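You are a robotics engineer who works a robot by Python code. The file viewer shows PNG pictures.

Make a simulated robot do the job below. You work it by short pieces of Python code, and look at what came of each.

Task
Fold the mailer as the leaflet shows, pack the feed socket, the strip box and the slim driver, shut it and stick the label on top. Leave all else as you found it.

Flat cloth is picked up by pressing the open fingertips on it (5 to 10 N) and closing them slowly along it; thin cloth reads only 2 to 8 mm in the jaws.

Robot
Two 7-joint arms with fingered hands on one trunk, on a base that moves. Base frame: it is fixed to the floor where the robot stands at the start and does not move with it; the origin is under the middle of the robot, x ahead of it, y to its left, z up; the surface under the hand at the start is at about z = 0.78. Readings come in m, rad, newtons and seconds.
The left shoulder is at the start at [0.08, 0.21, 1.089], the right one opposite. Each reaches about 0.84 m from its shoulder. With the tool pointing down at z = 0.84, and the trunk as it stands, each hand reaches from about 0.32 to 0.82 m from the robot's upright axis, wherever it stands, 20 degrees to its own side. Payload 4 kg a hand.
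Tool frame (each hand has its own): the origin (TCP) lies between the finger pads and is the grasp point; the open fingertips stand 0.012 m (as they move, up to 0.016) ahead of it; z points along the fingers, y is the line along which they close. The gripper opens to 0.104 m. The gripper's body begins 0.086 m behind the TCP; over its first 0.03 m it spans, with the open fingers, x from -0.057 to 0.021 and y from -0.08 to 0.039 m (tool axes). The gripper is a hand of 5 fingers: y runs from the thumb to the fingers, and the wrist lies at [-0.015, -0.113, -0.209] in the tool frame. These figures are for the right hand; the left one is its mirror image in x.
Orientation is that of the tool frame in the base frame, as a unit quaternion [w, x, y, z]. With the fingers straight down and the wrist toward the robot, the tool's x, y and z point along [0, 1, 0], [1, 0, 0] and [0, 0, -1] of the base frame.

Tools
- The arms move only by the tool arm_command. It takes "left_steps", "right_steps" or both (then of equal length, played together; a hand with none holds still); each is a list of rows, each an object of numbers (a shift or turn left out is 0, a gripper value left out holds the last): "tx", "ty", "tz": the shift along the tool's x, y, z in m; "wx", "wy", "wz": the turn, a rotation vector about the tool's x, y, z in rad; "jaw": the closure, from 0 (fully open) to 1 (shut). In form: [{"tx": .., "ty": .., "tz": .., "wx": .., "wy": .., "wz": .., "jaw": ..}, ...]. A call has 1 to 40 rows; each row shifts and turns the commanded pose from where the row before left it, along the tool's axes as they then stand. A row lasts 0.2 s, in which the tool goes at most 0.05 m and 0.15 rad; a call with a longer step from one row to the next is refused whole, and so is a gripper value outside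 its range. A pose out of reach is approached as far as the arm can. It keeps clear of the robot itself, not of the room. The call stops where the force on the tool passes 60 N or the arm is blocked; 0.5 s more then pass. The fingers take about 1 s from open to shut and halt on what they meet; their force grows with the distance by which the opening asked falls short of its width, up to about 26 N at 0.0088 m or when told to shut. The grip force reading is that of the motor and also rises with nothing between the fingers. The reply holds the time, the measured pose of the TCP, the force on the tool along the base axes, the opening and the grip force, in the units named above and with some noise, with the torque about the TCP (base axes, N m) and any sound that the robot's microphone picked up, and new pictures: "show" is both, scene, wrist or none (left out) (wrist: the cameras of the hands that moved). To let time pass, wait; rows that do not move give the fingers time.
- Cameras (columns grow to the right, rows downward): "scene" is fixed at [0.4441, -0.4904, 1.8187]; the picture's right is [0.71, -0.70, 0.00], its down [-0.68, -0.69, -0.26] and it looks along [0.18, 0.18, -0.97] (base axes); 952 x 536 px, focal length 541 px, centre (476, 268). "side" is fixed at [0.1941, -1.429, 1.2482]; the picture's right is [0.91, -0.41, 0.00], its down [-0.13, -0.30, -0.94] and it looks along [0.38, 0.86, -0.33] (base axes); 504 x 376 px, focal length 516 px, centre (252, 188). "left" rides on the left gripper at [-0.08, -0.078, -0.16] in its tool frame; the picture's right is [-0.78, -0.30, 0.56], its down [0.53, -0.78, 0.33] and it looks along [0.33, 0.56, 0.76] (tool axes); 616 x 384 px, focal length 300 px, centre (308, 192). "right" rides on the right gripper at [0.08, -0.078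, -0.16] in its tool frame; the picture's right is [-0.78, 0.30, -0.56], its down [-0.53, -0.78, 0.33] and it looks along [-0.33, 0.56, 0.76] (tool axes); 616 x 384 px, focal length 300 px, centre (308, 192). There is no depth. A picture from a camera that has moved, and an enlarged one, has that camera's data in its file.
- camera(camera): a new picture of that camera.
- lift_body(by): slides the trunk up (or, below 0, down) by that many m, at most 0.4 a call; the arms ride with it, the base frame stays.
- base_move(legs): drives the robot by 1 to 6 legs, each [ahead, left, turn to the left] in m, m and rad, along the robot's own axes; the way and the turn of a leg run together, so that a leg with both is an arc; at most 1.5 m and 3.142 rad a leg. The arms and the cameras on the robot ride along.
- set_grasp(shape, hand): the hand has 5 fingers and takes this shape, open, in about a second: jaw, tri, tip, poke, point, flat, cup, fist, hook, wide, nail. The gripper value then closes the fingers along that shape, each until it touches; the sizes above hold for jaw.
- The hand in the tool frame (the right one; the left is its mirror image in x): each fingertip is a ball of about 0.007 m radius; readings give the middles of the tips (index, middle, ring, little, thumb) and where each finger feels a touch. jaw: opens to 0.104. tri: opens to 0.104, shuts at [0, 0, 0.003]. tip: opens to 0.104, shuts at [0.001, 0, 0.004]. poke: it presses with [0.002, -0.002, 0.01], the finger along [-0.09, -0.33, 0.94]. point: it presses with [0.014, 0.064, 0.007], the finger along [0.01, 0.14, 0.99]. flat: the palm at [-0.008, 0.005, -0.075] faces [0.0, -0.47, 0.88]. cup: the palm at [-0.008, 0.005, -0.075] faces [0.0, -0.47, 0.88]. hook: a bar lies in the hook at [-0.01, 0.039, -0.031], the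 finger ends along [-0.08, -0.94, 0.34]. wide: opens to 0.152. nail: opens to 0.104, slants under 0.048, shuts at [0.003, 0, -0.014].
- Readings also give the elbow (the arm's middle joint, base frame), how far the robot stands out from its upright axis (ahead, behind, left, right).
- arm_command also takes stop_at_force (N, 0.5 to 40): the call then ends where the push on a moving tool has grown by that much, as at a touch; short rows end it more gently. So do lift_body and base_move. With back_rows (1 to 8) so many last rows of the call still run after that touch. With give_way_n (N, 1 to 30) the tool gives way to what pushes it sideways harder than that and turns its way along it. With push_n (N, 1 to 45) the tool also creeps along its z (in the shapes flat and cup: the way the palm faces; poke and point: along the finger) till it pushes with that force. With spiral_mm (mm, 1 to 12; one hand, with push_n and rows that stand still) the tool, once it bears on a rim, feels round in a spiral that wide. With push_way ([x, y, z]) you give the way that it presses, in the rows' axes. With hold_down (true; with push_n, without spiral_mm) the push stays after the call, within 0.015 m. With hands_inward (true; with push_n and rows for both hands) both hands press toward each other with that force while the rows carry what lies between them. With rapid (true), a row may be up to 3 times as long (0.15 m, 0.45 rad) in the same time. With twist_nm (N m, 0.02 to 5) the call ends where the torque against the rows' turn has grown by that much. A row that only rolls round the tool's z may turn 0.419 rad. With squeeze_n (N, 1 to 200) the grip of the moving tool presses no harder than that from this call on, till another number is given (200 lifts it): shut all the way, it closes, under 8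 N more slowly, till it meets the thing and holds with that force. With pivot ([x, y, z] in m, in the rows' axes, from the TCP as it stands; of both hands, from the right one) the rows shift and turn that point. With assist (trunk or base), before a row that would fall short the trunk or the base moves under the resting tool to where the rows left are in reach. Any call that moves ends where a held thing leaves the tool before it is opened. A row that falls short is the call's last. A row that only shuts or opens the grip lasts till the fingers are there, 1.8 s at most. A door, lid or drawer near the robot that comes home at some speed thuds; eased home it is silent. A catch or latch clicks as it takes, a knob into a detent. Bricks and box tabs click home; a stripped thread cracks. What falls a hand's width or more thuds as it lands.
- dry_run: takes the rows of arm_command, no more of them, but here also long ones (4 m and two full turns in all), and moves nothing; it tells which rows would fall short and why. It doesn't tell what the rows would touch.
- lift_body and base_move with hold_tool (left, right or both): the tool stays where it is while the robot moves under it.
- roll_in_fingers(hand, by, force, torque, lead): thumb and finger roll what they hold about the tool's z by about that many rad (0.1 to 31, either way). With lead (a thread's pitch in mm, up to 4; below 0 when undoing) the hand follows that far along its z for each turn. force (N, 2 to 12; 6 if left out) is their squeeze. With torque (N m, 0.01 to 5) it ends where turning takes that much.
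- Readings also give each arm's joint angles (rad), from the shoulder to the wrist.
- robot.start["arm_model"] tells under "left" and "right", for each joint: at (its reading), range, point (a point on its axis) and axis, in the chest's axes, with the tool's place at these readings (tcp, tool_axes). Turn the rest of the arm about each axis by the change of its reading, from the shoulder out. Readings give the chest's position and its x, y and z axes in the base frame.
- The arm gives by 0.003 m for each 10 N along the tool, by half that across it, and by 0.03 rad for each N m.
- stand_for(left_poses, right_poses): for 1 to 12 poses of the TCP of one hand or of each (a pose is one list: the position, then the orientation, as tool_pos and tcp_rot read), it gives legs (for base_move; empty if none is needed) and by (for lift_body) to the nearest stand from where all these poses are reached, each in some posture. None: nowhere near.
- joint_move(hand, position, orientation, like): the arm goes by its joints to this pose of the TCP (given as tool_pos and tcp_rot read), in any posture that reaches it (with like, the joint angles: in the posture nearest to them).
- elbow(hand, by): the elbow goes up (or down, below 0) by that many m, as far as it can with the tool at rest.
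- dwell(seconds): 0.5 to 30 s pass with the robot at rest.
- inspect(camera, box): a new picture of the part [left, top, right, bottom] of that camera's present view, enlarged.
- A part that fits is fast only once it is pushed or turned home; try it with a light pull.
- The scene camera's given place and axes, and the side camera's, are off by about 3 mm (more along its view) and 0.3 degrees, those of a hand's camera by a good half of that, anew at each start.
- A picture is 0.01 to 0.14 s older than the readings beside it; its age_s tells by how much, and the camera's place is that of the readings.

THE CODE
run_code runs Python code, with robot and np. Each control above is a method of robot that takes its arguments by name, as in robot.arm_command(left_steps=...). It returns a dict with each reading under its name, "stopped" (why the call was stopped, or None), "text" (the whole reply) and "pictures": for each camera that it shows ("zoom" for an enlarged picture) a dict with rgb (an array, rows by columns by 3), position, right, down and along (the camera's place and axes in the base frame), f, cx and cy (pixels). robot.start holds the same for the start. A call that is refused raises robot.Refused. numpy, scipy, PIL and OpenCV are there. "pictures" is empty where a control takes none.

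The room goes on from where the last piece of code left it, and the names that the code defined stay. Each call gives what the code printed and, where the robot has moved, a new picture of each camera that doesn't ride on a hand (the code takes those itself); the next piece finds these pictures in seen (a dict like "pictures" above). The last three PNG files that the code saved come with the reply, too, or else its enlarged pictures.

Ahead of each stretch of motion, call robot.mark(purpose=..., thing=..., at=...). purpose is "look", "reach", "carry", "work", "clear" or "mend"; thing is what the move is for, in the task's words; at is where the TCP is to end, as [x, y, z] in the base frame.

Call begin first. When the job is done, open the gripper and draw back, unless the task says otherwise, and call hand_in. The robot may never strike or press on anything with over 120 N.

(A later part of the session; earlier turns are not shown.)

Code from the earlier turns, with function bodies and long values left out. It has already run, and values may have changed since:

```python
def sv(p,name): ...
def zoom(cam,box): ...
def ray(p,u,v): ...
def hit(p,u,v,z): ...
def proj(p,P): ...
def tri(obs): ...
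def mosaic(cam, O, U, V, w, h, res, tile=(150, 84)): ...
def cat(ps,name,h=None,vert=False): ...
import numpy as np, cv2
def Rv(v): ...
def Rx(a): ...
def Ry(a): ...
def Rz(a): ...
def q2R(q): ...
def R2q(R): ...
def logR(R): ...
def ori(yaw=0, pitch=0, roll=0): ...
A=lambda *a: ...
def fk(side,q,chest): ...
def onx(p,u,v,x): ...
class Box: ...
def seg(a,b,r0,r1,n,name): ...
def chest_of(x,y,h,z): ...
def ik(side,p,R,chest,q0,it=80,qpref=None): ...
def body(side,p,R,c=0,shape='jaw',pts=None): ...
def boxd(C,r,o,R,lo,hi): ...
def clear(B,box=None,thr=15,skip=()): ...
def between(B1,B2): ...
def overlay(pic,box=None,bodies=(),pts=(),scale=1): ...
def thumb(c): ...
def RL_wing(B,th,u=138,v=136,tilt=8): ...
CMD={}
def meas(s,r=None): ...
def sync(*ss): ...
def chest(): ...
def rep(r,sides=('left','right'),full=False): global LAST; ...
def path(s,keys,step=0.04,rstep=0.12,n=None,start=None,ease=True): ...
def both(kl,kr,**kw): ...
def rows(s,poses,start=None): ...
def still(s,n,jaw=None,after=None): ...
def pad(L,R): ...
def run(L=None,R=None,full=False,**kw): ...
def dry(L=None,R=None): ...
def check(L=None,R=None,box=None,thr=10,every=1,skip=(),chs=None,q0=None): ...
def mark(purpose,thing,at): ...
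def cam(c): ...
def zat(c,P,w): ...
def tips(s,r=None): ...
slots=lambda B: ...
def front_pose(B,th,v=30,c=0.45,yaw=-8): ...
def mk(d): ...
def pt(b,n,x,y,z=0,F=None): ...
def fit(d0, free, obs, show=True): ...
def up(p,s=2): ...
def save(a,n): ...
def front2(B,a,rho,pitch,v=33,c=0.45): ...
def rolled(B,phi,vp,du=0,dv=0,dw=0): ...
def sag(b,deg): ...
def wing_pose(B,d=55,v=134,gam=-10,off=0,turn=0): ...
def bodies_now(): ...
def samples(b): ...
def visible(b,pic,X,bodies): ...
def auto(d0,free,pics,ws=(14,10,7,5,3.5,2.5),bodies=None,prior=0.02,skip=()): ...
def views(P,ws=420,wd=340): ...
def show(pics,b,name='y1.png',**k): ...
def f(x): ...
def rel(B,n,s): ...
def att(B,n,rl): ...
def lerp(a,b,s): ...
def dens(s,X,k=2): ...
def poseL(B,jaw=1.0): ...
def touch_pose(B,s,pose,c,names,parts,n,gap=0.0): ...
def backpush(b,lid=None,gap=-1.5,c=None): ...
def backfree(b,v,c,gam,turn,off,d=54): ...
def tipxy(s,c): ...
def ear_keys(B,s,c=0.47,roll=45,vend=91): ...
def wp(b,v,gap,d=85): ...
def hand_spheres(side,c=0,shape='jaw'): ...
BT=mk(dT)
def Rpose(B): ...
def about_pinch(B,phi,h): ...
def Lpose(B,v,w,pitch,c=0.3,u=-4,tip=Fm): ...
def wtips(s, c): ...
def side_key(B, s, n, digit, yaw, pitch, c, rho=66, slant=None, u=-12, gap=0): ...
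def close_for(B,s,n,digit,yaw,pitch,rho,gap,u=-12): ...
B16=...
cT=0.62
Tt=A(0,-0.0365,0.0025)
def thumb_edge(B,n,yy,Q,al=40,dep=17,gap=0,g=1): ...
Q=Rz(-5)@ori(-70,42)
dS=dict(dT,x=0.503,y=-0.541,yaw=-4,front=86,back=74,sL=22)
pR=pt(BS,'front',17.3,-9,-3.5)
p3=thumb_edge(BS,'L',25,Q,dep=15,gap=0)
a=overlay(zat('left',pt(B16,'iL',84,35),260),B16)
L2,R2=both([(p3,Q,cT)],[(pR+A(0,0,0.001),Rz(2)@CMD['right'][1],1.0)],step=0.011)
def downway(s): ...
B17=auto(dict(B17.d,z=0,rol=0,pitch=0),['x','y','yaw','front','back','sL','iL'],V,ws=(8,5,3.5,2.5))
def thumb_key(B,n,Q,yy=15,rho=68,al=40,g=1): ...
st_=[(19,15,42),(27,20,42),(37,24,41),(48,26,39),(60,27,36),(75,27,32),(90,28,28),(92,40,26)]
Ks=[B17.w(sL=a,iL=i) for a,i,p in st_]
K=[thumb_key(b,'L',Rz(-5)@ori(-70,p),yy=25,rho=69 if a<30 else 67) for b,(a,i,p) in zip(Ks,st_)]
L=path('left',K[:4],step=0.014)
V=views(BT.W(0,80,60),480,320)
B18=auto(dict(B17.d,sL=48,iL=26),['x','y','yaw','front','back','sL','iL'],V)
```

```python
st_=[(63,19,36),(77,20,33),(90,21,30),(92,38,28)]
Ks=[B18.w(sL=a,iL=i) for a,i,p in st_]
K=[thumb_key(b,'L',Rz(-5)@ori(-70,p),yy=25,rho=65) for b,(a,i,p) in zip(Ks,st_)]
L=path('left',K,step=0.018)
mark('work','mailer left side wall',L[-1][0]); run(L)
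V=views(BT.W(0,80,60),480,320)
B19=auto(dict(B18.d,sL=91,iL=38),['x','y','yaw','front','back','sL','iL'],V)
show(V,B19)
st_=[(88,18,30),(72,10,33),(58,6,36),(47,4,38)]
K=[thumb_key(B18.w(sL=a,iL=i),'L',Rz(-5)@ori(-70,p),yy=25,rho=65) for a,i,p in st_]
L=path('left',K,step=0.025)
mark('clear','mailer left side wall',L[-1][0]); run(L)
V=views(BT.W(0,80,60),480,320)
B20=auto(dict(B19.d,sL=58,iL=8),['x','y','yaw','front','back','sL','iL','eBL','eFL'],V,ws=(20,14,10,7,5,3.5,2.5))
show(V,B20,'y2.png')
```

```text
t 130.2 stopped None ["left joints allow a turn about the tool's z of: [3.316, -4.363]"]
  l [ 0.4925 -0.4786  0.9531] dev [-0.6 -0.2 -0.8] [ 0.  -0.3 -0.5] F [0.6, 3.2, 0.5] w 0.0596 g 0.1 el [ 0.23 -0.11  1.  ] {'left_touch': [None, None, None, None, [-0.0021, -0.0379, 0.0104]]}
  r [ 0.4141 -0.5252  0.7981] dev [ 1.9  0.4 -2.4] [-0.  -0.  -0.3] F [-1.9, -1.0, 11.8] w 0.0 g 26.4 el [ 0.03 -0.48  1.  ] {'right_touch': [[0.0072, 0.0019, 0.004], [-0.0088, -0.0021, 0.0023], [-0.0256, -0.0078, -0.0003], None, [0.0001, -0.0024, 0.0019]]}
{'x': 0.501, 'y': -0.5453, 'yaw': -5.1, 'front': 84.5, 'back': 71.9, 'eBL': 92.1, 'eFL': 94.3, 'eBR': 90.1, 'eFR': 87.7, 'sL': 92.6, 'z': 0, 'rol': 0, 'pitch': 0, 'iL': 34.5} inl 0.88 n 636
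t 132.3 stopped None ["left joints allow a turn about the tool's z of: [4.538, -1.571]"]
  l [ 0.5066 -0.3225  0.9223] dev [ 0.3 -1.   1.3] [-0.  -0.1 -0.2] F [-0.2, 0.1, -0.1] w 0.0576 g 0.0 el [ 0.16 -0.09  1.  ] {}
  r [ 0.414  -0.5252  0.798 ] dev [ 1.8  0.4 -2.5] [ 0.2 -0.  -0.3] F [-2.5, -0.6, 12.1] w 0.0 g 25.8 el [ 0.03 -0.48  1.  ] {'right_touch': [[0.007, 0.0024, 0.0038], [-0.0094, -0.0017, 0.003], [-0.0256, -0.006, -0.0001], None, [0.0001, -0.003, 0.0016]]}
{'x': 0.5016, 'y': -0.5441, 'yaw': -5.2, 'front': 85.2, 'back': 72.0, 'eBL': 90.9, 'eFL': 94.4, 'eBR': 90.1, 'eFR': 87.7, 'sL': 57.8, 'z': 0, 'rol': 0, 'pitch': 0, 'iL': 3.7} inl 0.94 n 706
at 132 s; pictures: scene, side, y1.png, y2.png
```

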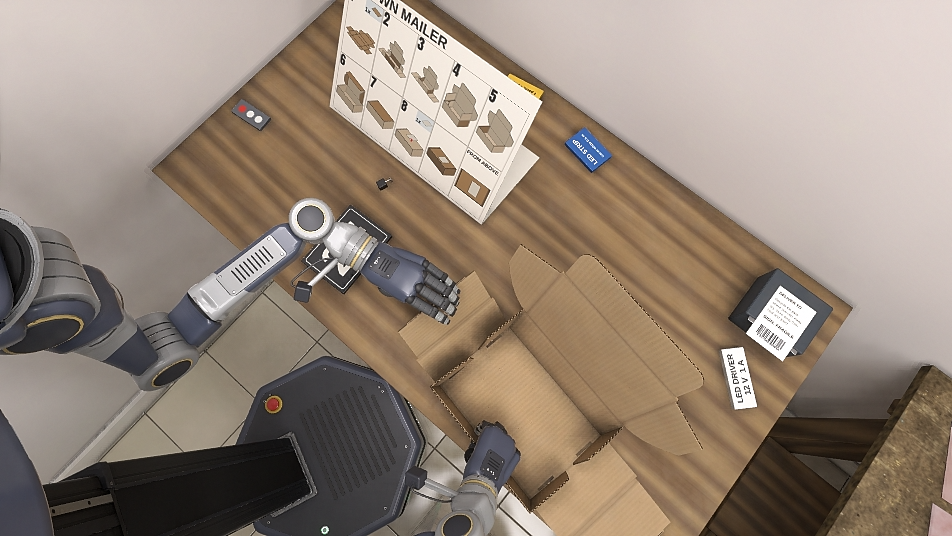

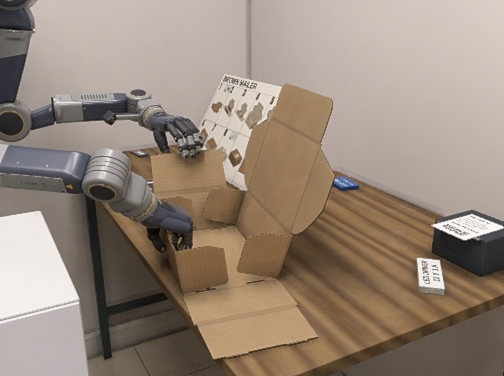

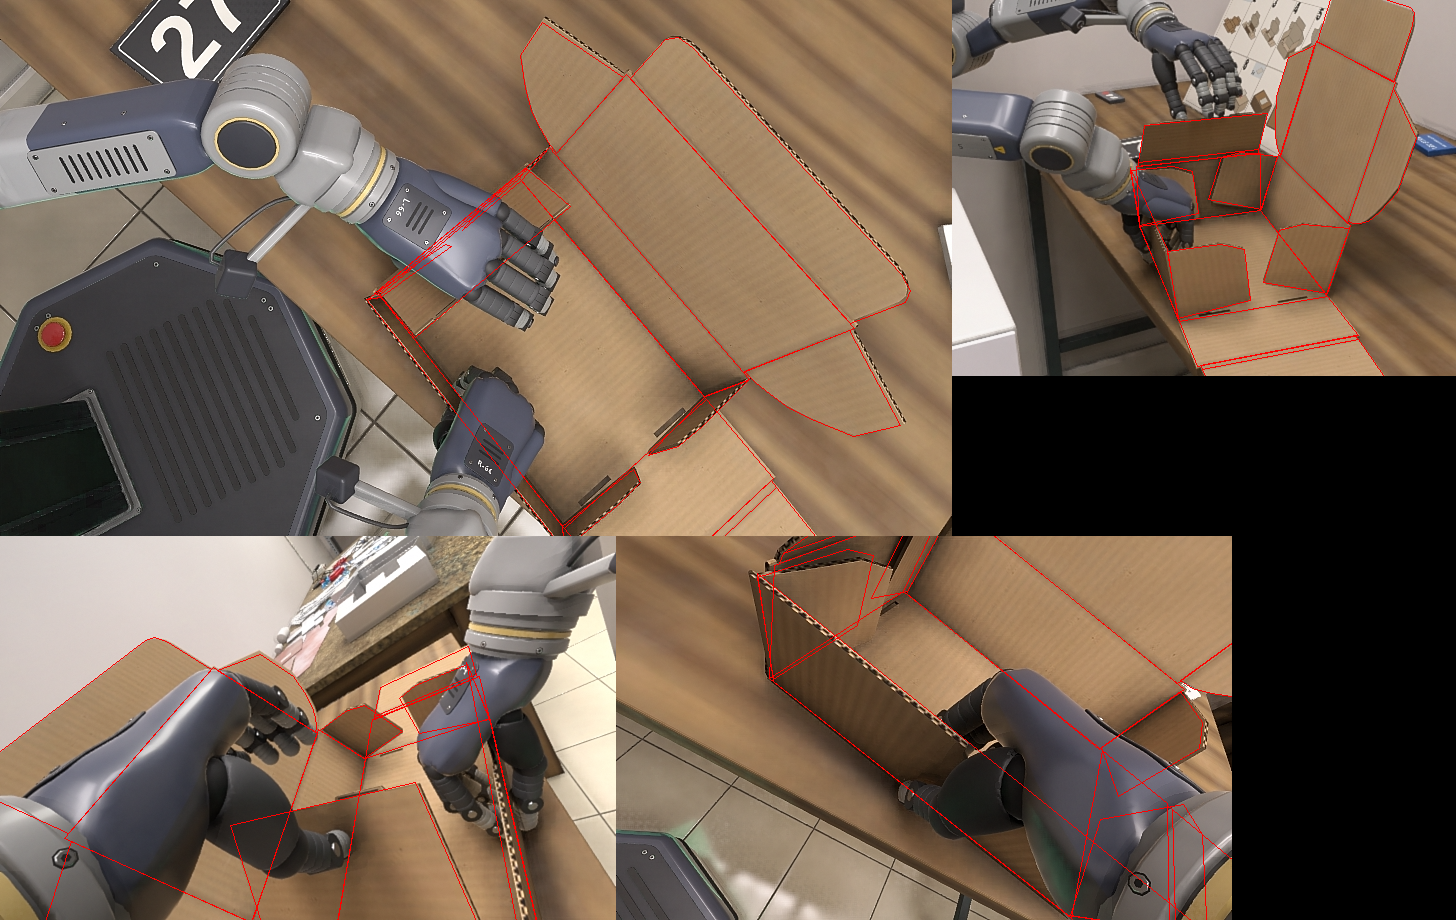

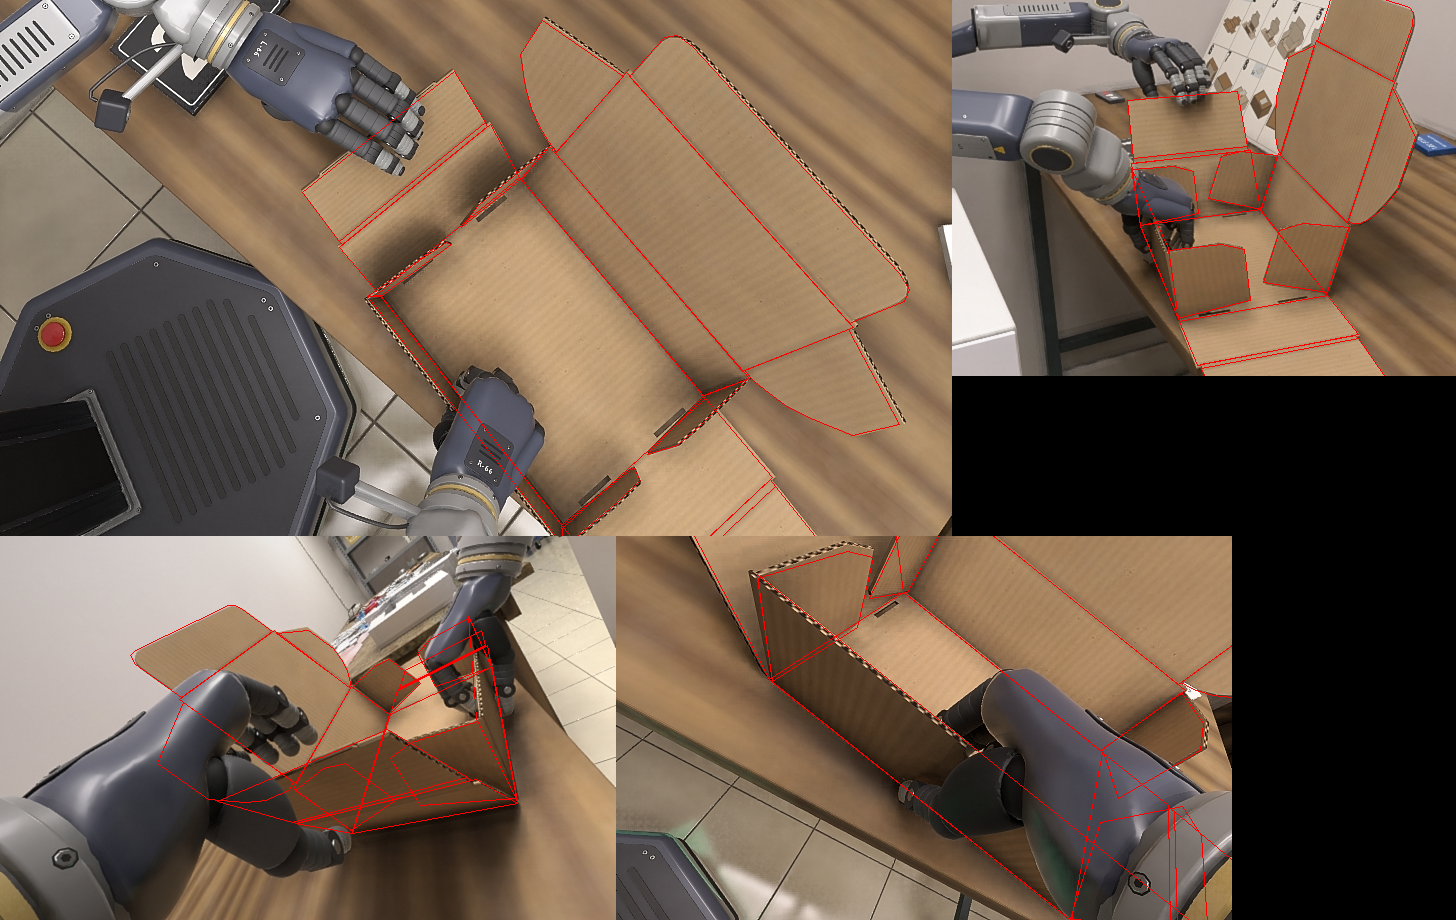

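```python
B20=mk(B20.d); Qw=B20.R@ori(-80,36); cW=0.55; I=wtips('left',cW)[0]
def wpk(b,v,gap,d=102): return (pt(B20.w(back=b),'lid',d,v,-10-gap)-Qw@I,Qw,cW)
K1=[(B20.W(25,258,158),B20.R@ori(-74,37),0.6),wpk(72,232,-25),wpk(72,228,14),wpk(72,186,12)]
K2=[wpk(74,184,2),wpk(82,184,1),wpk(90,184,0),wpk(96,184,0)]
K3=[wpk(90,185,1),wpk(85,188,7),wpk(85,240,8)]
L=path('left',K1,step=0.03); check(L,None,B20,thr=14,skip=('base','front','table'))
check(K2,None,lambda i:B20.w(back=[74,82,90,93][i]),thr=14,skip=('base','front','table'))
check(K3,None,B20.w(back=85),thr=14,skip=('base','front','table'))
dry(path('left',K1+K2+K3,step=0.03))
```

```text
n 10 hands (197, 'fing', 'fing', 0) q {'l': [0.18, 0.71, 0.17, 0.74, 1.17, -1.44, -1.67], 'r': [-0.02, -0.11, 0.15, 1.59, 0.63, -1.06, -0.72]}
{'l fing-iL': '7@0[0-1]', 'l fing-wL': '-3@9[8-9]'}
n 4 hands (223, 'fing', 'fing', 3) q {'l': [0.14, 0.38, 0.16, 1.27, 1.21, -1.5, -1.47], 'r': [-0.02, -0.11, 0.15, 1.59, 0.63, -1.06, -0.72]}
{'l fing-wL': '-8@0[0-3]'}
n 3 hands (236, 'fing', 'fing', 0) q {'l': [0.28, 0.55, 0.19, 1.02, 1.18, -1.61, -1.59], 'r': [-0.02, -0.11, 0.15, 1.59, 0.63, -1.06, -0.72]}
{'l fing-wL': '-4@0[0-1]'}
DRY every row is in reach
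left fingertips at the last pose, as now bent (base frame): [[0.643, -0.314, 0.967], [0.66, -0.313, 0.967], [0.675, -0.31, 0.971], [0.691, -0.303, 0.982], [0.644, -0.254, 0.925]]
at 132 s; pictures: scene, side
```

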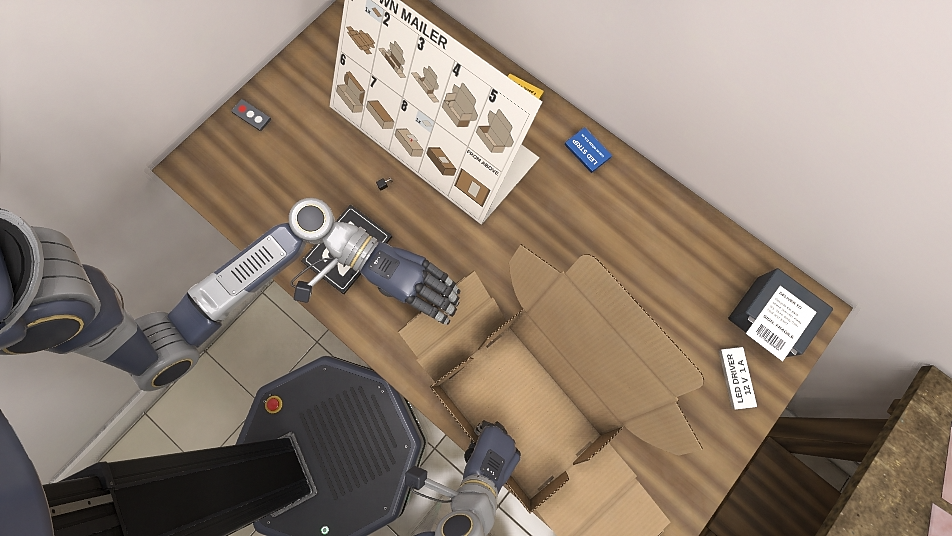

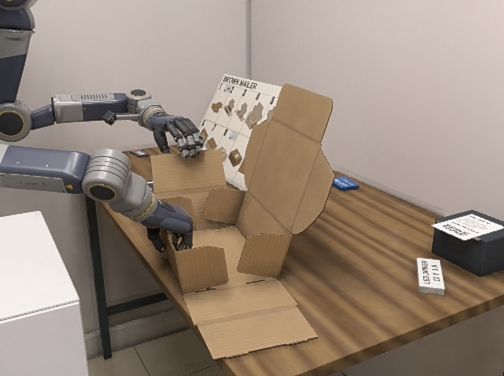

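```python
Qw=B20.R@ori(-86,36)
def wpk(b,v,gap,d=102,vv=None):
    Bb=B20.w(back=b); Rl,o=Bb.frames()['lid']; n=Rl[:,2]
    p=pt(Bb,'lid',d,184,-45)-Qw@I
    p,Q,c=touch_pose(Bb,'left',(p,Qw),cW,['wL'],['fing'],n,gap)
    return (p+B20.R[:,1]*(v-184)/1000,Q,c)
k=wpk(72,236,10)
K1=[(B20.W(25,262,160),B20.R@ori(-76,37),0.6),(k[0]-B20.R[:,0]*0.05,Qw,cW),k,wpk(72,186,9)]
K2=[wpk(74,184,1),wpk(82,184,0),wpk(90,184,-1),wpk(96,184,-1)]
K3=[wpk(90,185,0),wpk(85,188,6),wpk(85,240,7)]
L=path('left',K1,step=0.03); check(L,None,B20,thr=14,skip=('base','front','table'))
print([B20.L(k[0]).round().tolist() for k in K1+K2+K3])
mark('mend','mailer back wall (leaned back while the box was tilted)',K3[-1][0])
run(L+path('left',K2+K3,step=0.014,start=L[-1]))
V=views(BT.W(0,80,60),480,320)
B21=auto(dict(B20.d,back=86),['x','y','yaw','front','back','sL','iL','eBL','eFL','wL'],V)
show(V,B21)
```

```text
n 11 hands (198, 'fing', 'fing', 0) q {'l': [0.22, 0.9, 0.16, 0.39, 1.16, -1.48, -1.84], 'r': [-0.02, -0.11, 0.15, 1.59, 0.63, -1.06, -0.72]}
{'l fing-iL': '8@0[0-4]', 'l fing-wL': '9@10[10-10]'}
[[25.0, 262.0, 160.0], [134.0, 271.0, 149.0], [184.0, 271.0, 149.0], [182.0, 221.0, 149.0], [166.0, 219.0, 155.0], [135.0, 219.0, 165.0], [104.0, 219.0, 169.0], [80.0, 219.0, 169.0], [105.0, 220.0, 169.0], [130.0, 223.0, 166.0], [131.0, 275.0, 166.0]]
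t 138.7 stopped None ["left joints allow a turn about the tool's z of: [1.222, -4.712]"]
  l [ 0.658  -0.2826  0.9489] dev [ 1.  -0.6  0.2] [ 0.3 -0.2 -0.2] F [0.2, 0.7, 0.1] w 0.0689 g 0.1 el [ 0.38 -0.11  1.05] {}
  r [ 0.4144 -0.5252  0.7978] dev [ 2.2  0.4 -2.7] [ 0.2 -0.  -0.3] F [-2.3, 0.6, 14.6] w 0.0 g 25.9 el [ 0.03 -0.48  1.  ] {'right_touch': [[0.0074, 0.0023, 0.0046], [-0.0103, -0.0014, 0.0031], [-0.0266, -0.006, 0.0004], None, [0.0009, -0.0037, 0.0018]]}
{'x': 0.5019, 'y': -0.5441, 'yaw': -5.2, 'front': 85.9, 'back': 86.1, 'eBL': 91.3, 'eFL': 94.0, 'eBR': 90.1, 'eFR': 87.7, 'sL': 59.4, 'z': 0, 'rol': 0, 'pitch': 0, 'iL': -0.1, 'wL': 1.7} inl 0.97 n 684
at 139 s; pictures: scene, side, y1.png
```

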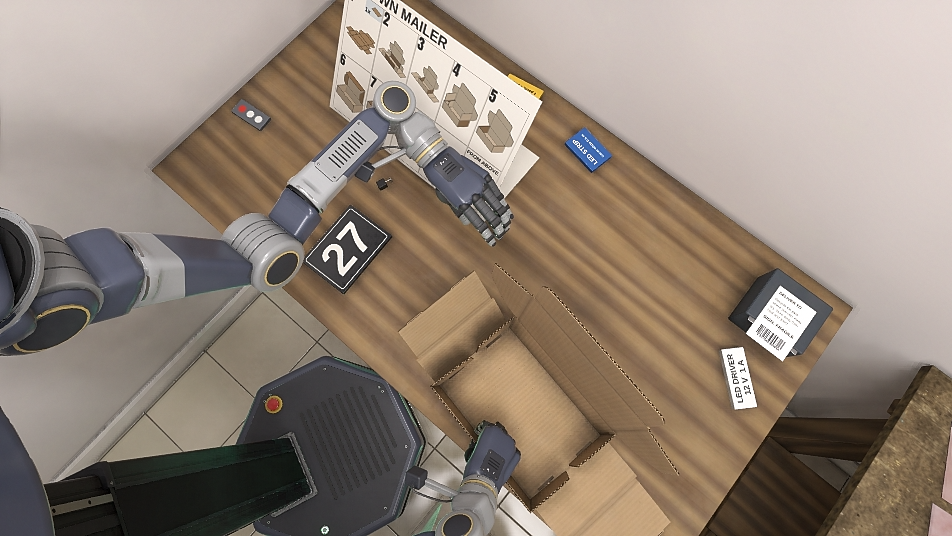

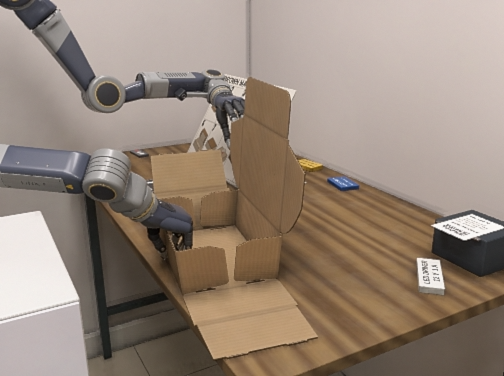

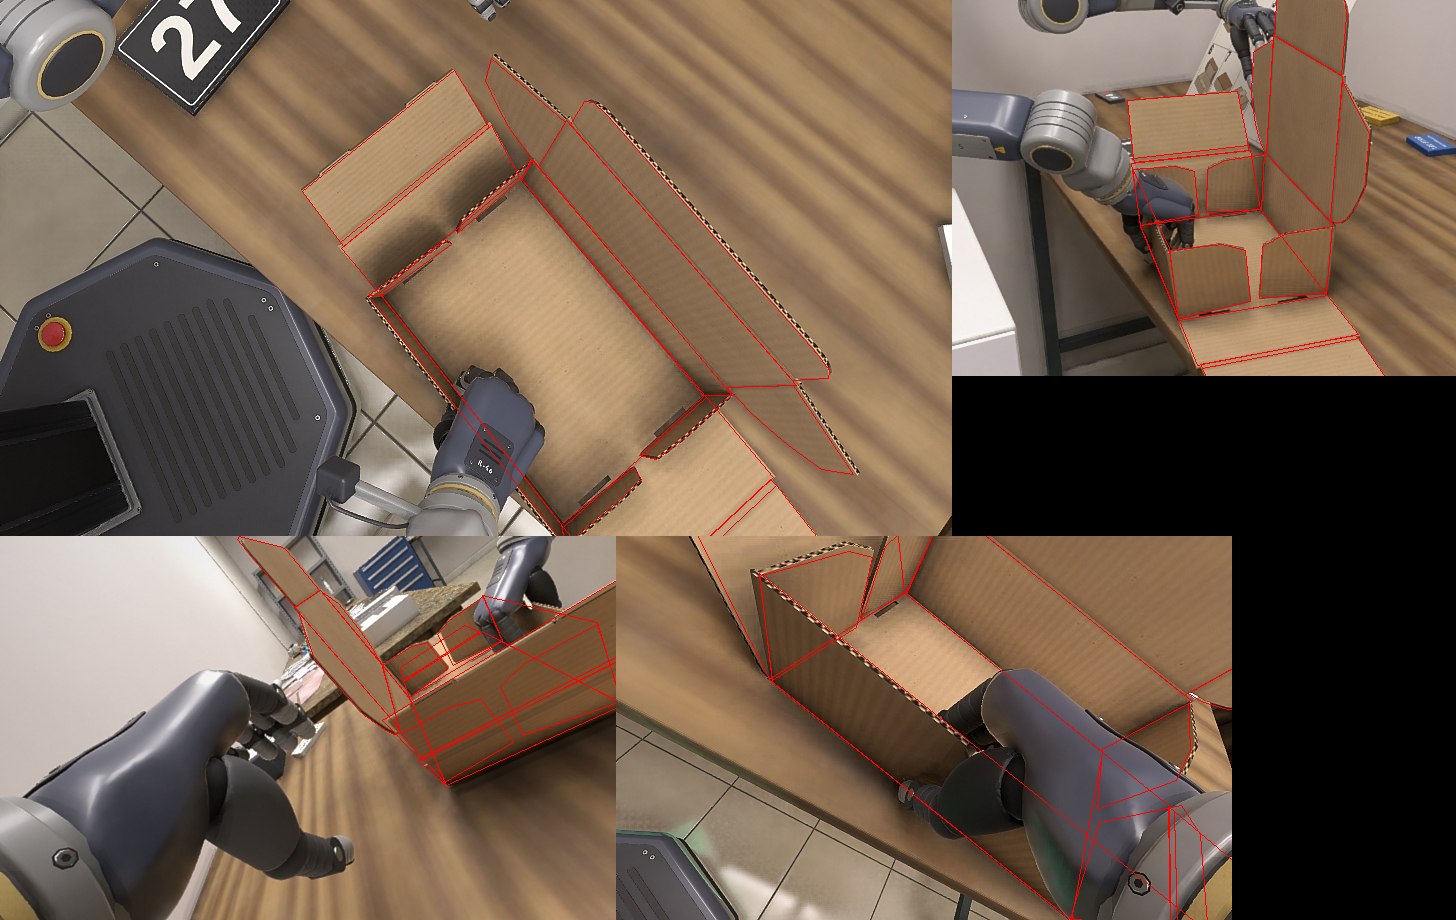

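```python
B21=mk(dict(B21.d,wL=0)); BT=B21
def fk_(a,i,y,p,r=65,gap=0,c=0.3): return side_key(BT.w(sL=a,iL=i),'left','L','fing',y,p,c,rho=r,gap=gap)
Kap=[(BT.W(60,305,135),BT.R@ori(-82,36),0.4),fk_(59.4,0,-78,36,68,22),fk_(59.4,0,-78,36,66,6)]
Sx=[(63,4,-78,35),(72,11,-79,33),(82,17,-80,30),(91,23,-81,26),(91,42,-83,21),(91,62,-85,16),(91,82,-87,11),(91,100,-89,8)]
KA=[fk_(*s) for s in Sx]
L0=path('left',Kap,step=0.03); check(L0,None,BT,thr=12,skip=('base','front','table'))
check(KA,None,lambda i:BT.w(sL=Sx[i][0],iL=Sx[i][1]),thr=14,skip=('base','front','table'))
L1=path('left',KA,step=0.016,start=L0[-1]); dry(L0+L1)
mark('reach','mailer left side wall',L0[-1][0]); run(L0)
mark('work','mailer left side wall',L1[-1][0]); run(L1,full=True)
V=views(BT.W(0,80,60),400,280)
B22=auto(dict(B21.d,sL=90,iL=100),['x','y','yaw','front','back','sL','iL'],V)
show(V,B22); print((tips('left')-B22.frames()['iL'][1])@B22.frames()['iL'][0]*1000)
```

```text
n 8 hands (206, 'fing', 'fing', 7) q {'l': [0.29, 0.05, 0.19, 1.4, 1.26, -1.58, -1.7], 'r': [-0.02, -0.12, 0.15, 1.59, 0.63, -1.06, -0.72]}
{'l fing-iL': '6@7[7-7]'}
n 8 hands (49, 'fing', 'fing', 7) q {'l': [-0.16, 0.33, -0.08, 1.34, 0.73, -1.32, -1.16], 'r': [-0.02, -0.12, 0.15, 1.59, 0.63, -1.06, -0.72]}
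{'l fing-iL': '0@0[0-7]'}
DRY every row is in reach
left fingertips at the last pose, as now bent (base frame): [[0.495, -0.465, 0.868], [0.512, -0.466, 0.868], [0.528, -0.468, 0.872], [0.544, -0.469, 0.884], [0.507, -0.383, 0.858]]
t 140.6 stopped None ["left joints allow a turn about the tool's z of: [2.094, -3.84]"]
  l [ 0.5089 -0.2657  0.8789] dev [-1.9 -0.9 -1.9] [ 0.  -0.1 -0. ] F [0.9, -0.2, 0.4] w 0.1059 g 0.1 el [ 0.21 -0.1   1.  ] {}
  r [ 0.4144 -0.5252  0.7977] dev [ 2.2  0.4 -2.8] [ 0.2 -0.  -0.3] F [-1.6, 0.4, 13.8] w 0.0 g 26.1 el [ 0.03 -0.48  1.  ] {'right_touch': [[0.0075, 0.002, 0.0043], [-0.01, -0.0024, 0.0027], [-0.026, -0.0054, -0.0004], None, [-0.0003, -0.0033, 0.002]]}
t 144.1 stopped None ["left joints allow a turn about the tool's z of: [2.269, -4.014]"]
  l [ 0.5047 -0.4245  0.8669] dev [-1.  -0.1 -0.5] [-0.   0.  -0.3] F [-0.4, -0.1, 1.8] w 0.1045 g 0.2 el [ 0.28 -0.13  1.01] {'left_touch': [[-0.0062, 0.0569, 0.0096], [0.0111, 0.0638, 0.0108], None, None, None]}
    q [-0.133, 0.321, -0.117, 1.358, 0.742, -1.318, -1.147] tips [[-0.0055, 0.0593, 0.0032], [0.0107, 0.0603, 0.0028], [0.027, 0.0609, -0.0004], [0.042, 0.0551, -0.0181], [0.0001, -0.0603, 0.0003]] T [-0.13, 0.0, -0.01]
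  r [ 0.4144 -0.5253  0.7977] dev [ 2.2  0.3 -2.8] [ 0.2 -0.  -0.3] F [-1.9, 0.7, 11.7] w 0.0 g 25.5 el [ 0.03 -0.48  1.  ] {'right_touch': [[0.0074, 0.0018, 0.0041], [-0.0099, -0.0019, 0.0029], [-0.0267, -0.0061, -0.0006], None, [-0.0005, -0.0027, 0.0028]]}
    q [-0.021, -0.115, 0.143, 1.588, 0.634, -1.045, -0.723] tips [[0.0062, 0.0062, 0.0031], [-0.0114, 0.0031, 0.002], [-0.0274, -0.001, -0.0009], [-0.0414, 0.0028, -0.0131], [0.0014, -0.0075, 0.0023]] T [-0.05, 0.01, -0.09]
{'x': 0.5012, 'y': -0.5442, 'yaw': -5.1, 'front': 86.2, 'back': 85.8, 'eBL': 91.3, 'eFL': 94.0, 'eBR': 90.1, 'eFR': 87.7, 'sL': 93.2, 'z': 0, 'rol': 0, 'pitch': 0, 'iL': 96.7, 'wL': 0} inl 0.89 n 528
[[ 61.94180825  12.01370472  -7.06231954]
 [ 62.59941677  -4.195703    -7.71243675]
 [ 62.0132788  -20.4980342  -10.90311686]
 [ 50.88743624 -35.41730489 -25.92180488]
 [-52.79238592   7.70227046  27.01709101]]
at 144 s; pictures: scene, side, y1.png
```

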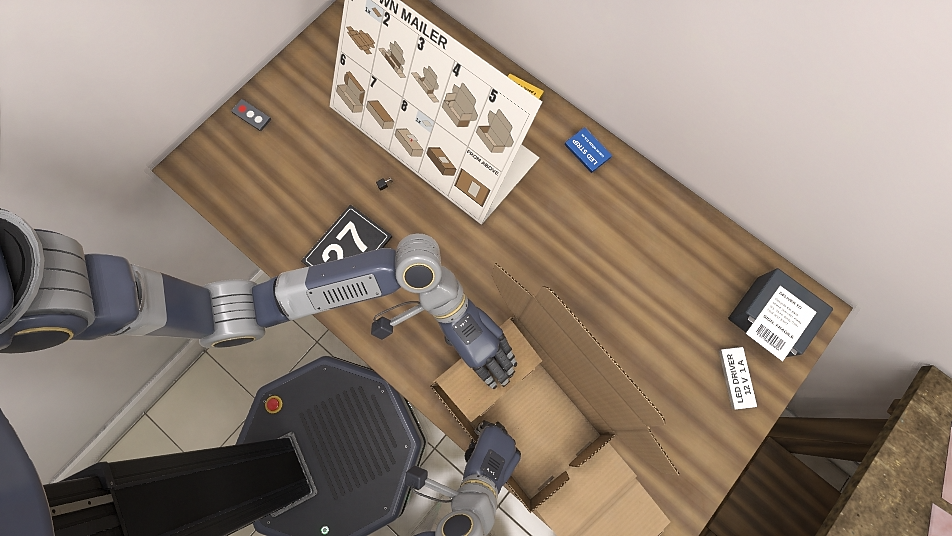

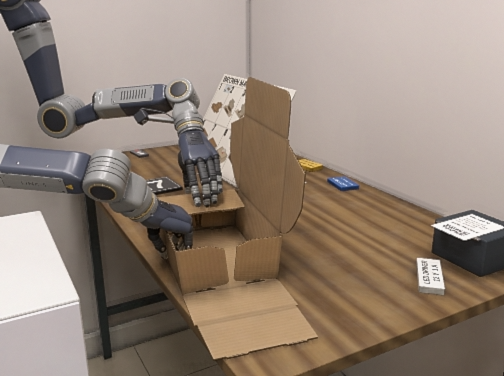

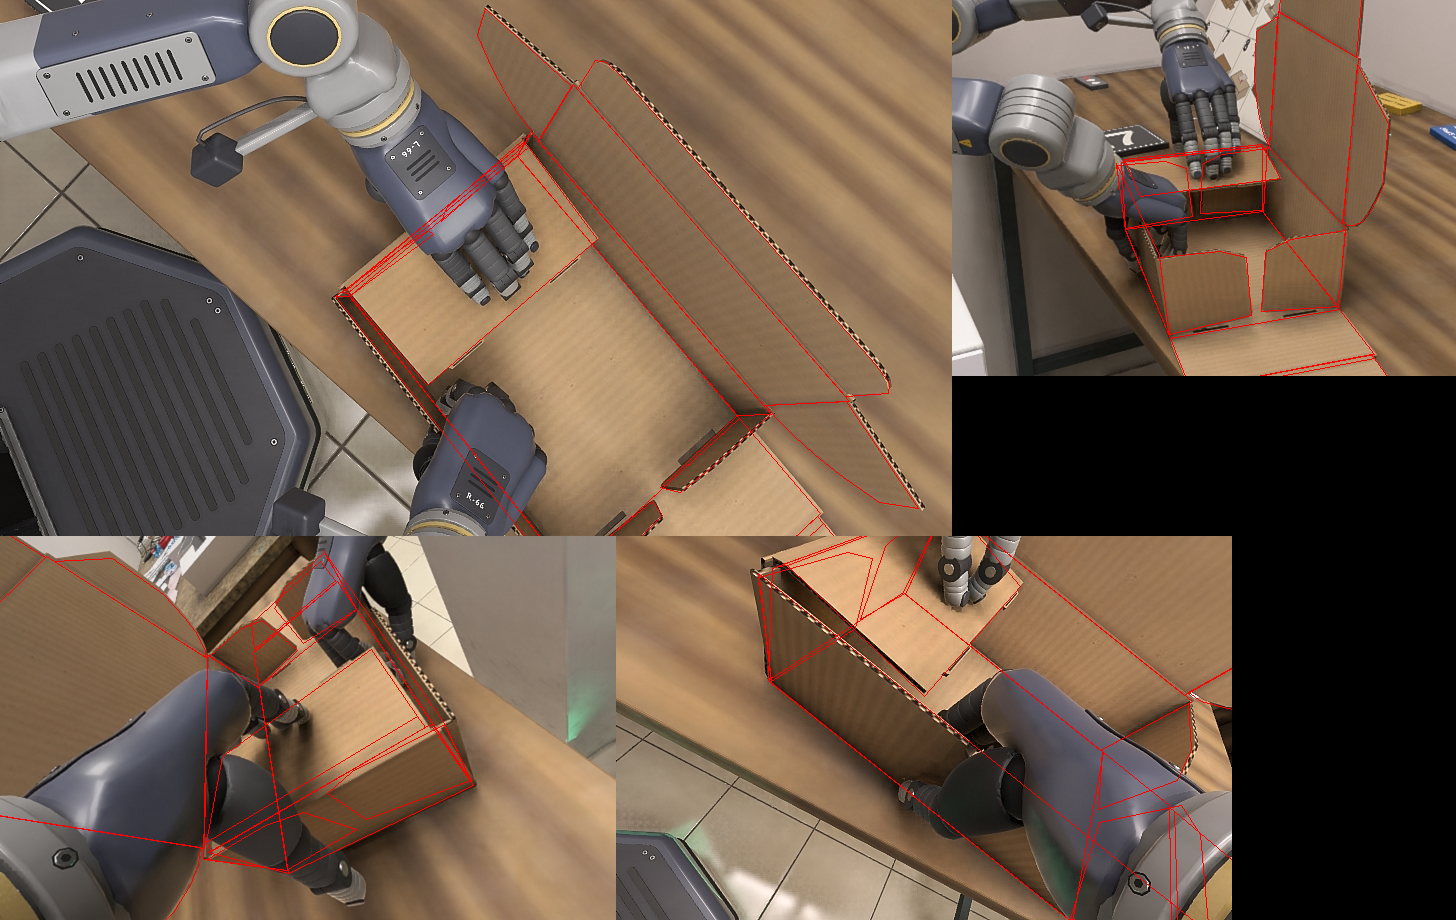

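```python
BT=mk(dict(B22.d))
SC=[(115,6,65,6),(130,5,64,2),(145,4,63,1),(160,3,61,1)]
KC=[close_for(BT.w(sL=90,iL=i),'left','L','fing',-90,p,r,g) for i,p,r,g in SC]
print([(BT.L(k[0]).round().tolist(),round(k[2],2)) for k in KC])
L=path('left',KC,step=0.006,ease=False)
mark('work','mailer left side wall',L[-1][0]); run(L+still('left',2,after=L),full=True)
V=views(BT.W(0,100,50),300,220)
B23=auto(dict(B22.d,sL=90,iL=160),['x','y','yaw','front','back','sL','iL'],V)
show(V,B23); print(BT.L(tips('left')).round())
```

```text
[([-6.0, 108.0, 73.0], np.float64(0.51)), ([-6.0, 109.0, 59.0], np.float64(0.59)), ([-6.0, 113.0, 47.0], np.float64(0.68)), ([-6.0, 119.0, 39.0], np.float64(0.78))]
t 147.0 stopped None ["left joints allow a turn about the tool's z of: [1.571, -3.665]"]
  l [ 0.5061 -0.4245  0.8206] dev [ 0.3  0.7 -0.5] [ 0.  -0.  -0.1] F [0.9, 3.2, 0.9] w 0.0346 g 11.0 el [ 0.29 -0.13  1.01] {'left_mean force': [0.15, 0.94, 2.78], 'left_touch': [[-0.0067, 0.0177, 0.0055], None, None, None, [-0.0003, -0.0148, 0.0026]]}
    q [-0.157, 0.342, -0.147, 1.213, 0.684, -1.236, -1.176] tips [[-0.0067, 0.0233, 0.0034], [0.0101, 0.0282, 0.004], [0.0264, 0.024, -0.0005], [0.0434, 0.0244, -0.0121], [0.0002, -0.0201, 0.0014]] T [0.02, -0.04, 0.01]
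  r [ 0.4152 -0.5257  0.7975] dev [ 3.  -0.1 -3. ] [-0.1 -0.1 -0.3] F [-0.1, -0.7, 14.8] w 0.0 g 26.3 el [ 0.03 -0.48  1.  ] {'right_mean force': [-1.26, 0.04, 14.68], 'right_touch': [[0.0077, 0.0017, 0.0044], [-0.0089, -0.0018, 0.0023], [-0.027, -0.0069, -0.0006], None, [-0.0012, -0.0031, 0.0022]]}
    q [-0.021, -0.115, 0.143, 1.588, 0.634, -1.042, -0.723] tips [[0.0062, 0.0062, 0.0031], [-0.0114, 0.0031, 0.002], [-0.0274, -0.001, -0.0009], [-0.0414, 0.0028, -0.0131], [0.0015, -0.0091, 0.0028]] T [-0.01, 0.05, -0.1]
{'x': 0.4997, 'y': -0.5449, 'yaw': -5.3, 'front': 87.8, 'back': 86.5, 'eBL': 91.3, 'eFL': 94.0, 'eBR': 90.1, 'eFR': 87.7, 'sL': 91.1, 'z': 0, 'rol': 0, 'pitch': 0, 'iL': 157.3, 'wL': 0} inl 0.89 n 355
[[-12.  96.  36.]
 [  4.  91.  36.]
 [ 21.  96.  40.]
 [ 38.  96.  51.]
 [ -6. 140.  36.]]
at 147 s; pictures: scene, side, y1.png
```

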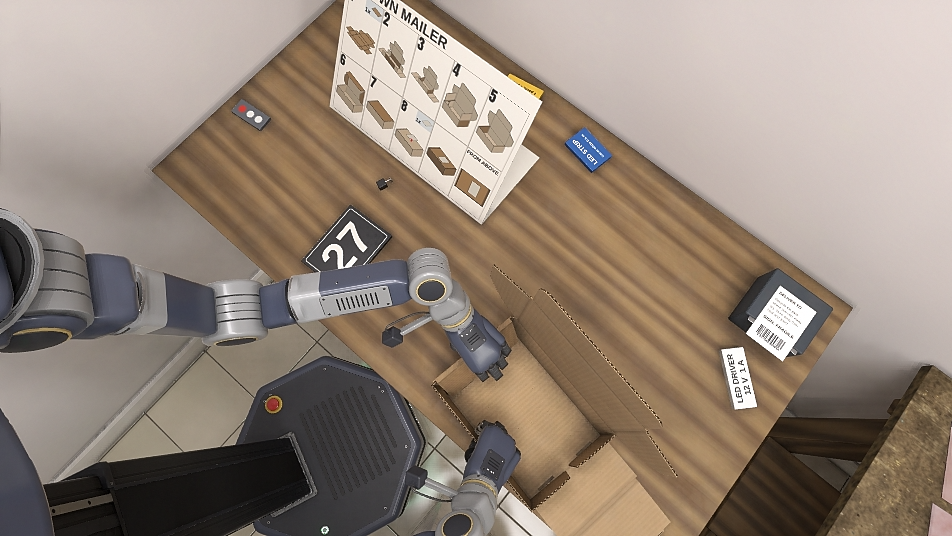

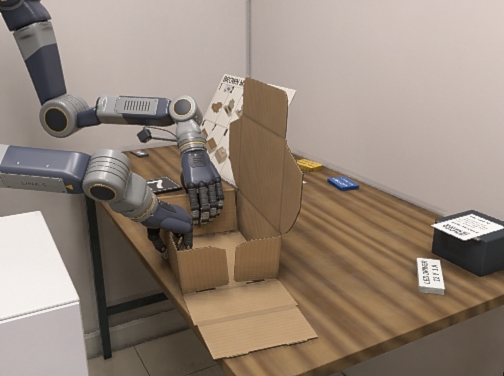

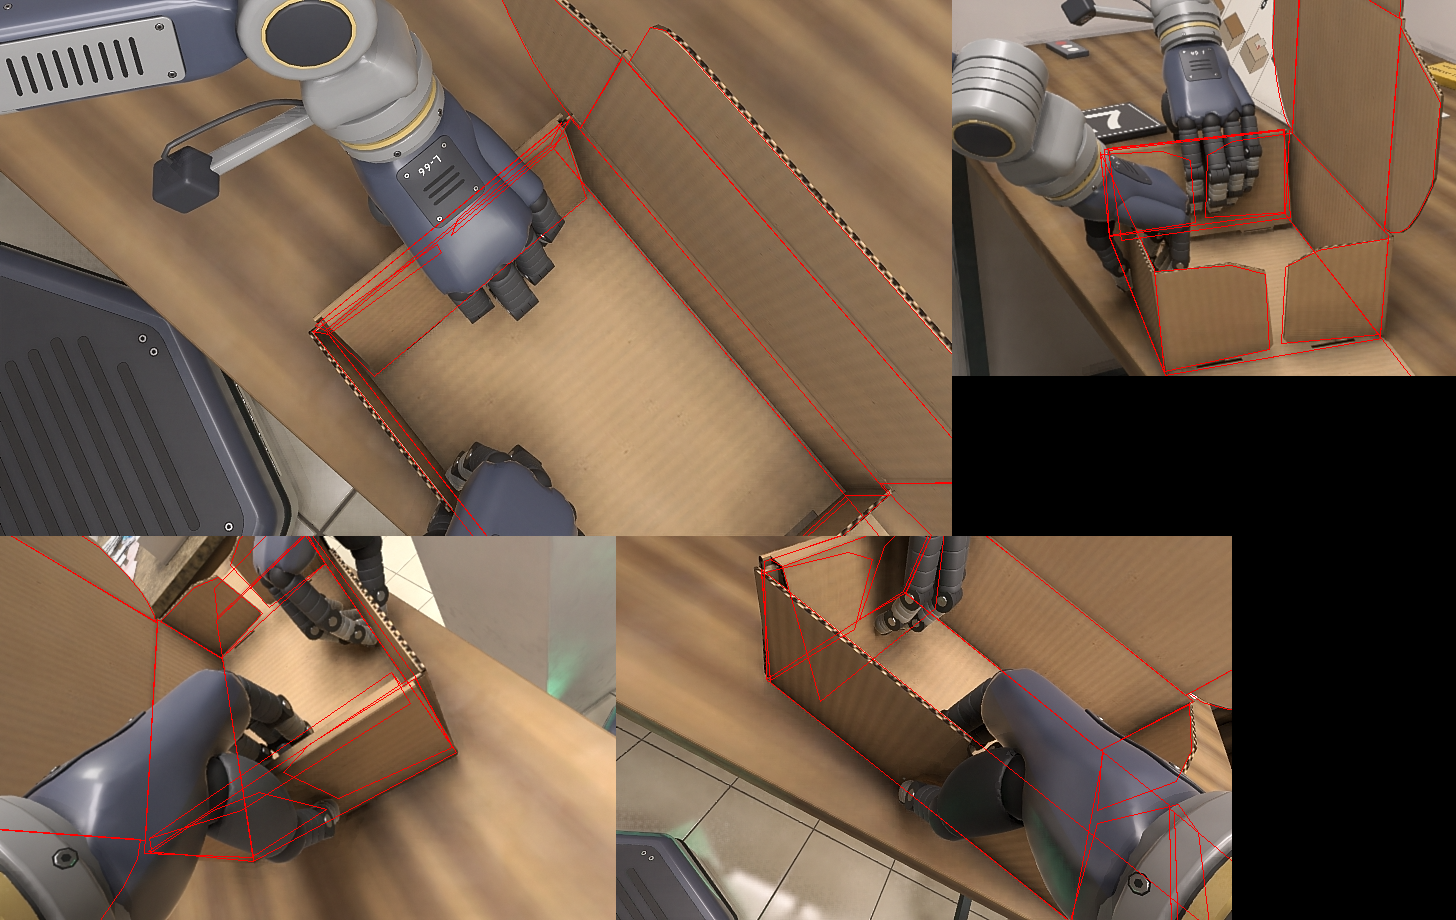

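```python
Q=BT.R@ori(-90,1)
L=path('left',[(BT.W(-6,123,36),Q,0.86),(BT.W(-6,127,34),Q,0.95)],step=0.003,ease=False)
L+=still('left',3,jaw=1.0,after=L)
mark('work','mailer left side wall (tabs into slots)',L[-1][0]); r=run(L,full=True); print(r['text'])
V=views(BT.W(0,100,50),300,220)
cat([zat('right',BT.W(-30,126,30),240),zat('side',BT.W(0,126,30),110),zat('scene',BT.W(0,126,30),170)],'y1.png')
```

```text
t 149.2 stopped None ["left joints allow a turn about the tool's z of: [1.571, -3.491]"]
  l [ 0.5066 -0.4171  0.8173] dev [0.1 0.1 0.8] [-0.1 -0.  -0.2] F [-1.1, 0.8, 6.9] w 0.022 g 26.0 el [ 0.28 -0.13  1.01] {'left_mean force': [-1.41, 0.44, 6.73], 'left_touch': [[-0.0044, 0.0138, 0.0039], [0.0113, 0.0132, 0.0026], [0.0264, 0.0122, 0.0013], None, [0.0002, -0.007, 0.0015]]}
    q [-0.15, 0.344, -0.15, 1.216, 0.656, -1.251, -1.169] tips [[-0.0048, 0.0172, 0.0034], [0.0112, 0.0184, 0.0015], [0.0274, 0.0183, 0.0002], [0.0425, 0.0187, -0.0121], [0.0005, -0.0124, 0.0013]] T [-0.06, 0.05, -0.07]
  r [ 0.4152 -0.5258  0.7975] dev [ 3.  -0.2 -3. ] [-0.1 -0.1 -0.3] F [0.6, -0.3, 13.1] w 0.0 g 25.9 el [ 0.03 -0.48  1.  ] {'right_mean force': [0.02, -0.19, 13.52], 'right_touch': [[0.0068, 0.0019, 0.0045], [-0.0084, -0.0021, 0.0031], [-0.0258, -0.0063, -0.0006], None, [-0.0013, -0.0029, 0.0024]]}
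    q [-0.021, -0.115, 0.143, 1.587, 0.634, -1.04, -0.723] tips [[0.0062, 0.0062, 0.0031], [-0.0114, 0.0031, 0.002], [-0.0274, -0.001, -0.0009], [-0.0414, 0.0028, -0.0131], [0.0015, -0.0091, 0.0028]] T [-0.03, 0.0, -0.1]
clock: 149.2
left_tool_pos: [0.5066, -0.4171, 0.8173]
left_tcp_rot: [0.01, 0.999, -0.046, 0.0]
left_wrist_force: [-1.1, 0.8, 6.9]
left_mean force: [-1.41, 0.44, 6.73]
left_wrist_torque: [-0.06, 0.05, -0.07]
left_gripper_width: 0.022
left_gripper_force: 26.0
left_shape: wide
left_fingertips: [[-0.0048, 0.0172, 0.0034], [0.0112, 0.0184, 0.0015], [0.0274, 0.0183, 0.0002], [0.0425, 0.0187, -0.0121], [0.0005, -0.0124, 0.0013]]
left_touch: [[-0.0044, 0.0138, 0.0039], [0.0113, 0.0132, 0.0026], [0.0264, 0.0122, 0.0013], -, [0.0002, -0.007, 0.0015]]
left_joint angles: [-0.15, 0.344, -0.15, 1.216, 0.656, -1.251, -1.169]
left_elbow: [0.2847, -0.1296, 1.0083]
right_tool_pos: [0.4152, -0.5258, 0.7975]
right_tcp_rot: [-0.068, 0.642, 0.758, 0.088]
right_wrist_force: [0.6, -0.3, 13.1]
right_mean force: [0.02, -0.19, 13.52]
right_still pressing with: 14
right_wrist_torque: [-0.03, 0.0, -0.1]
right_gripper_width: 0.0
right_gripper_force: 25.9
right_shape: jaw
right_fingertips: [[0.0062, 0.0062, 0.0031], [-0.0114, 0.0031, 0.002], [-0.0274, -0.001, -0.0009], [-0.0414, 0.0028, -0.0131], [0.0015, -0.0091, 0.0028]]
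right_touch: [[0.0068, 0.0019, 0.0045], [-0.0084, -0.0021, 0.0031], [-0.0258, -0.0063, -0.0006], -, [-0.0013, -0.0029, 0.0024]]
right_joint angles: [-0.021, -0.115, 0.143, 1.587, 0.634, -1.04, -0.723]
right_elbow: [0.0306, -0.4794, 1.0022]
left joints allow a turn about the tool's z of: [1.571, -3.491]
trunk travel left (down, up): [-0.673, 0.167]
robot x, y, heading: [0.0709, -0.2753, -0.306]
stands out: [0.526, 0.27, 0.284, 0.303]
chest position: [0.0691, -0.2724, 1.2996]
chest axes: [[0.953, -0.303, 0.0], [0.303, 0.953, -0.0002], [0.0, 0.0002, 1.0]]
at 150 s; pictures: scene, side
```

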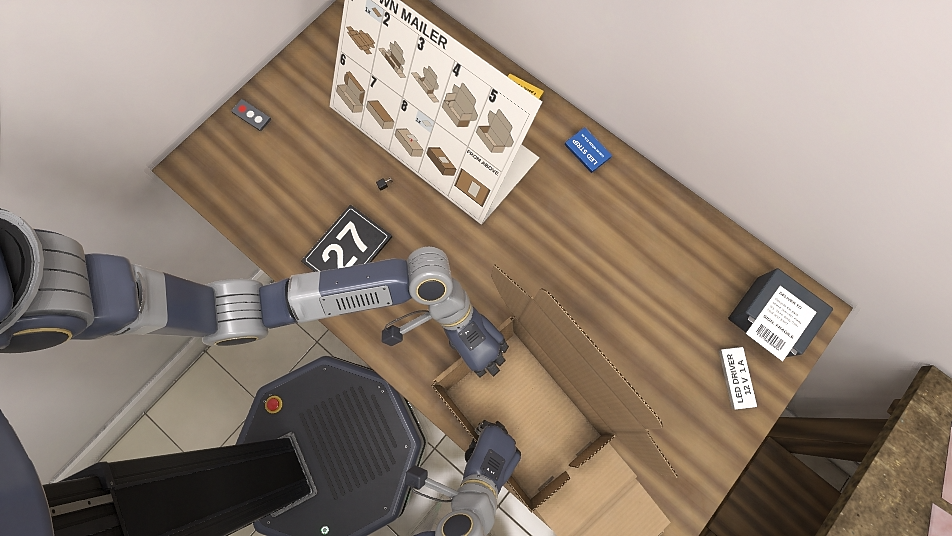

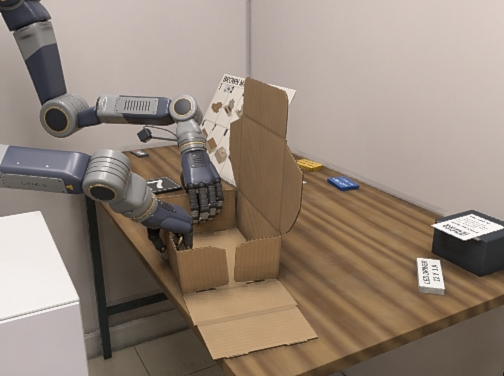

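```python
import os
P=BT.W(0,128,30)
pl=cam('left'); pr=cam('right')
cat([up(pl,2)],'y1.png')
cat([zat('scene',P,200),],'y2.png')
cat([up(pr,2)],'y3.png')
```

```text
at 150 s; pictures: y1.png, y2.png, y3.png
```

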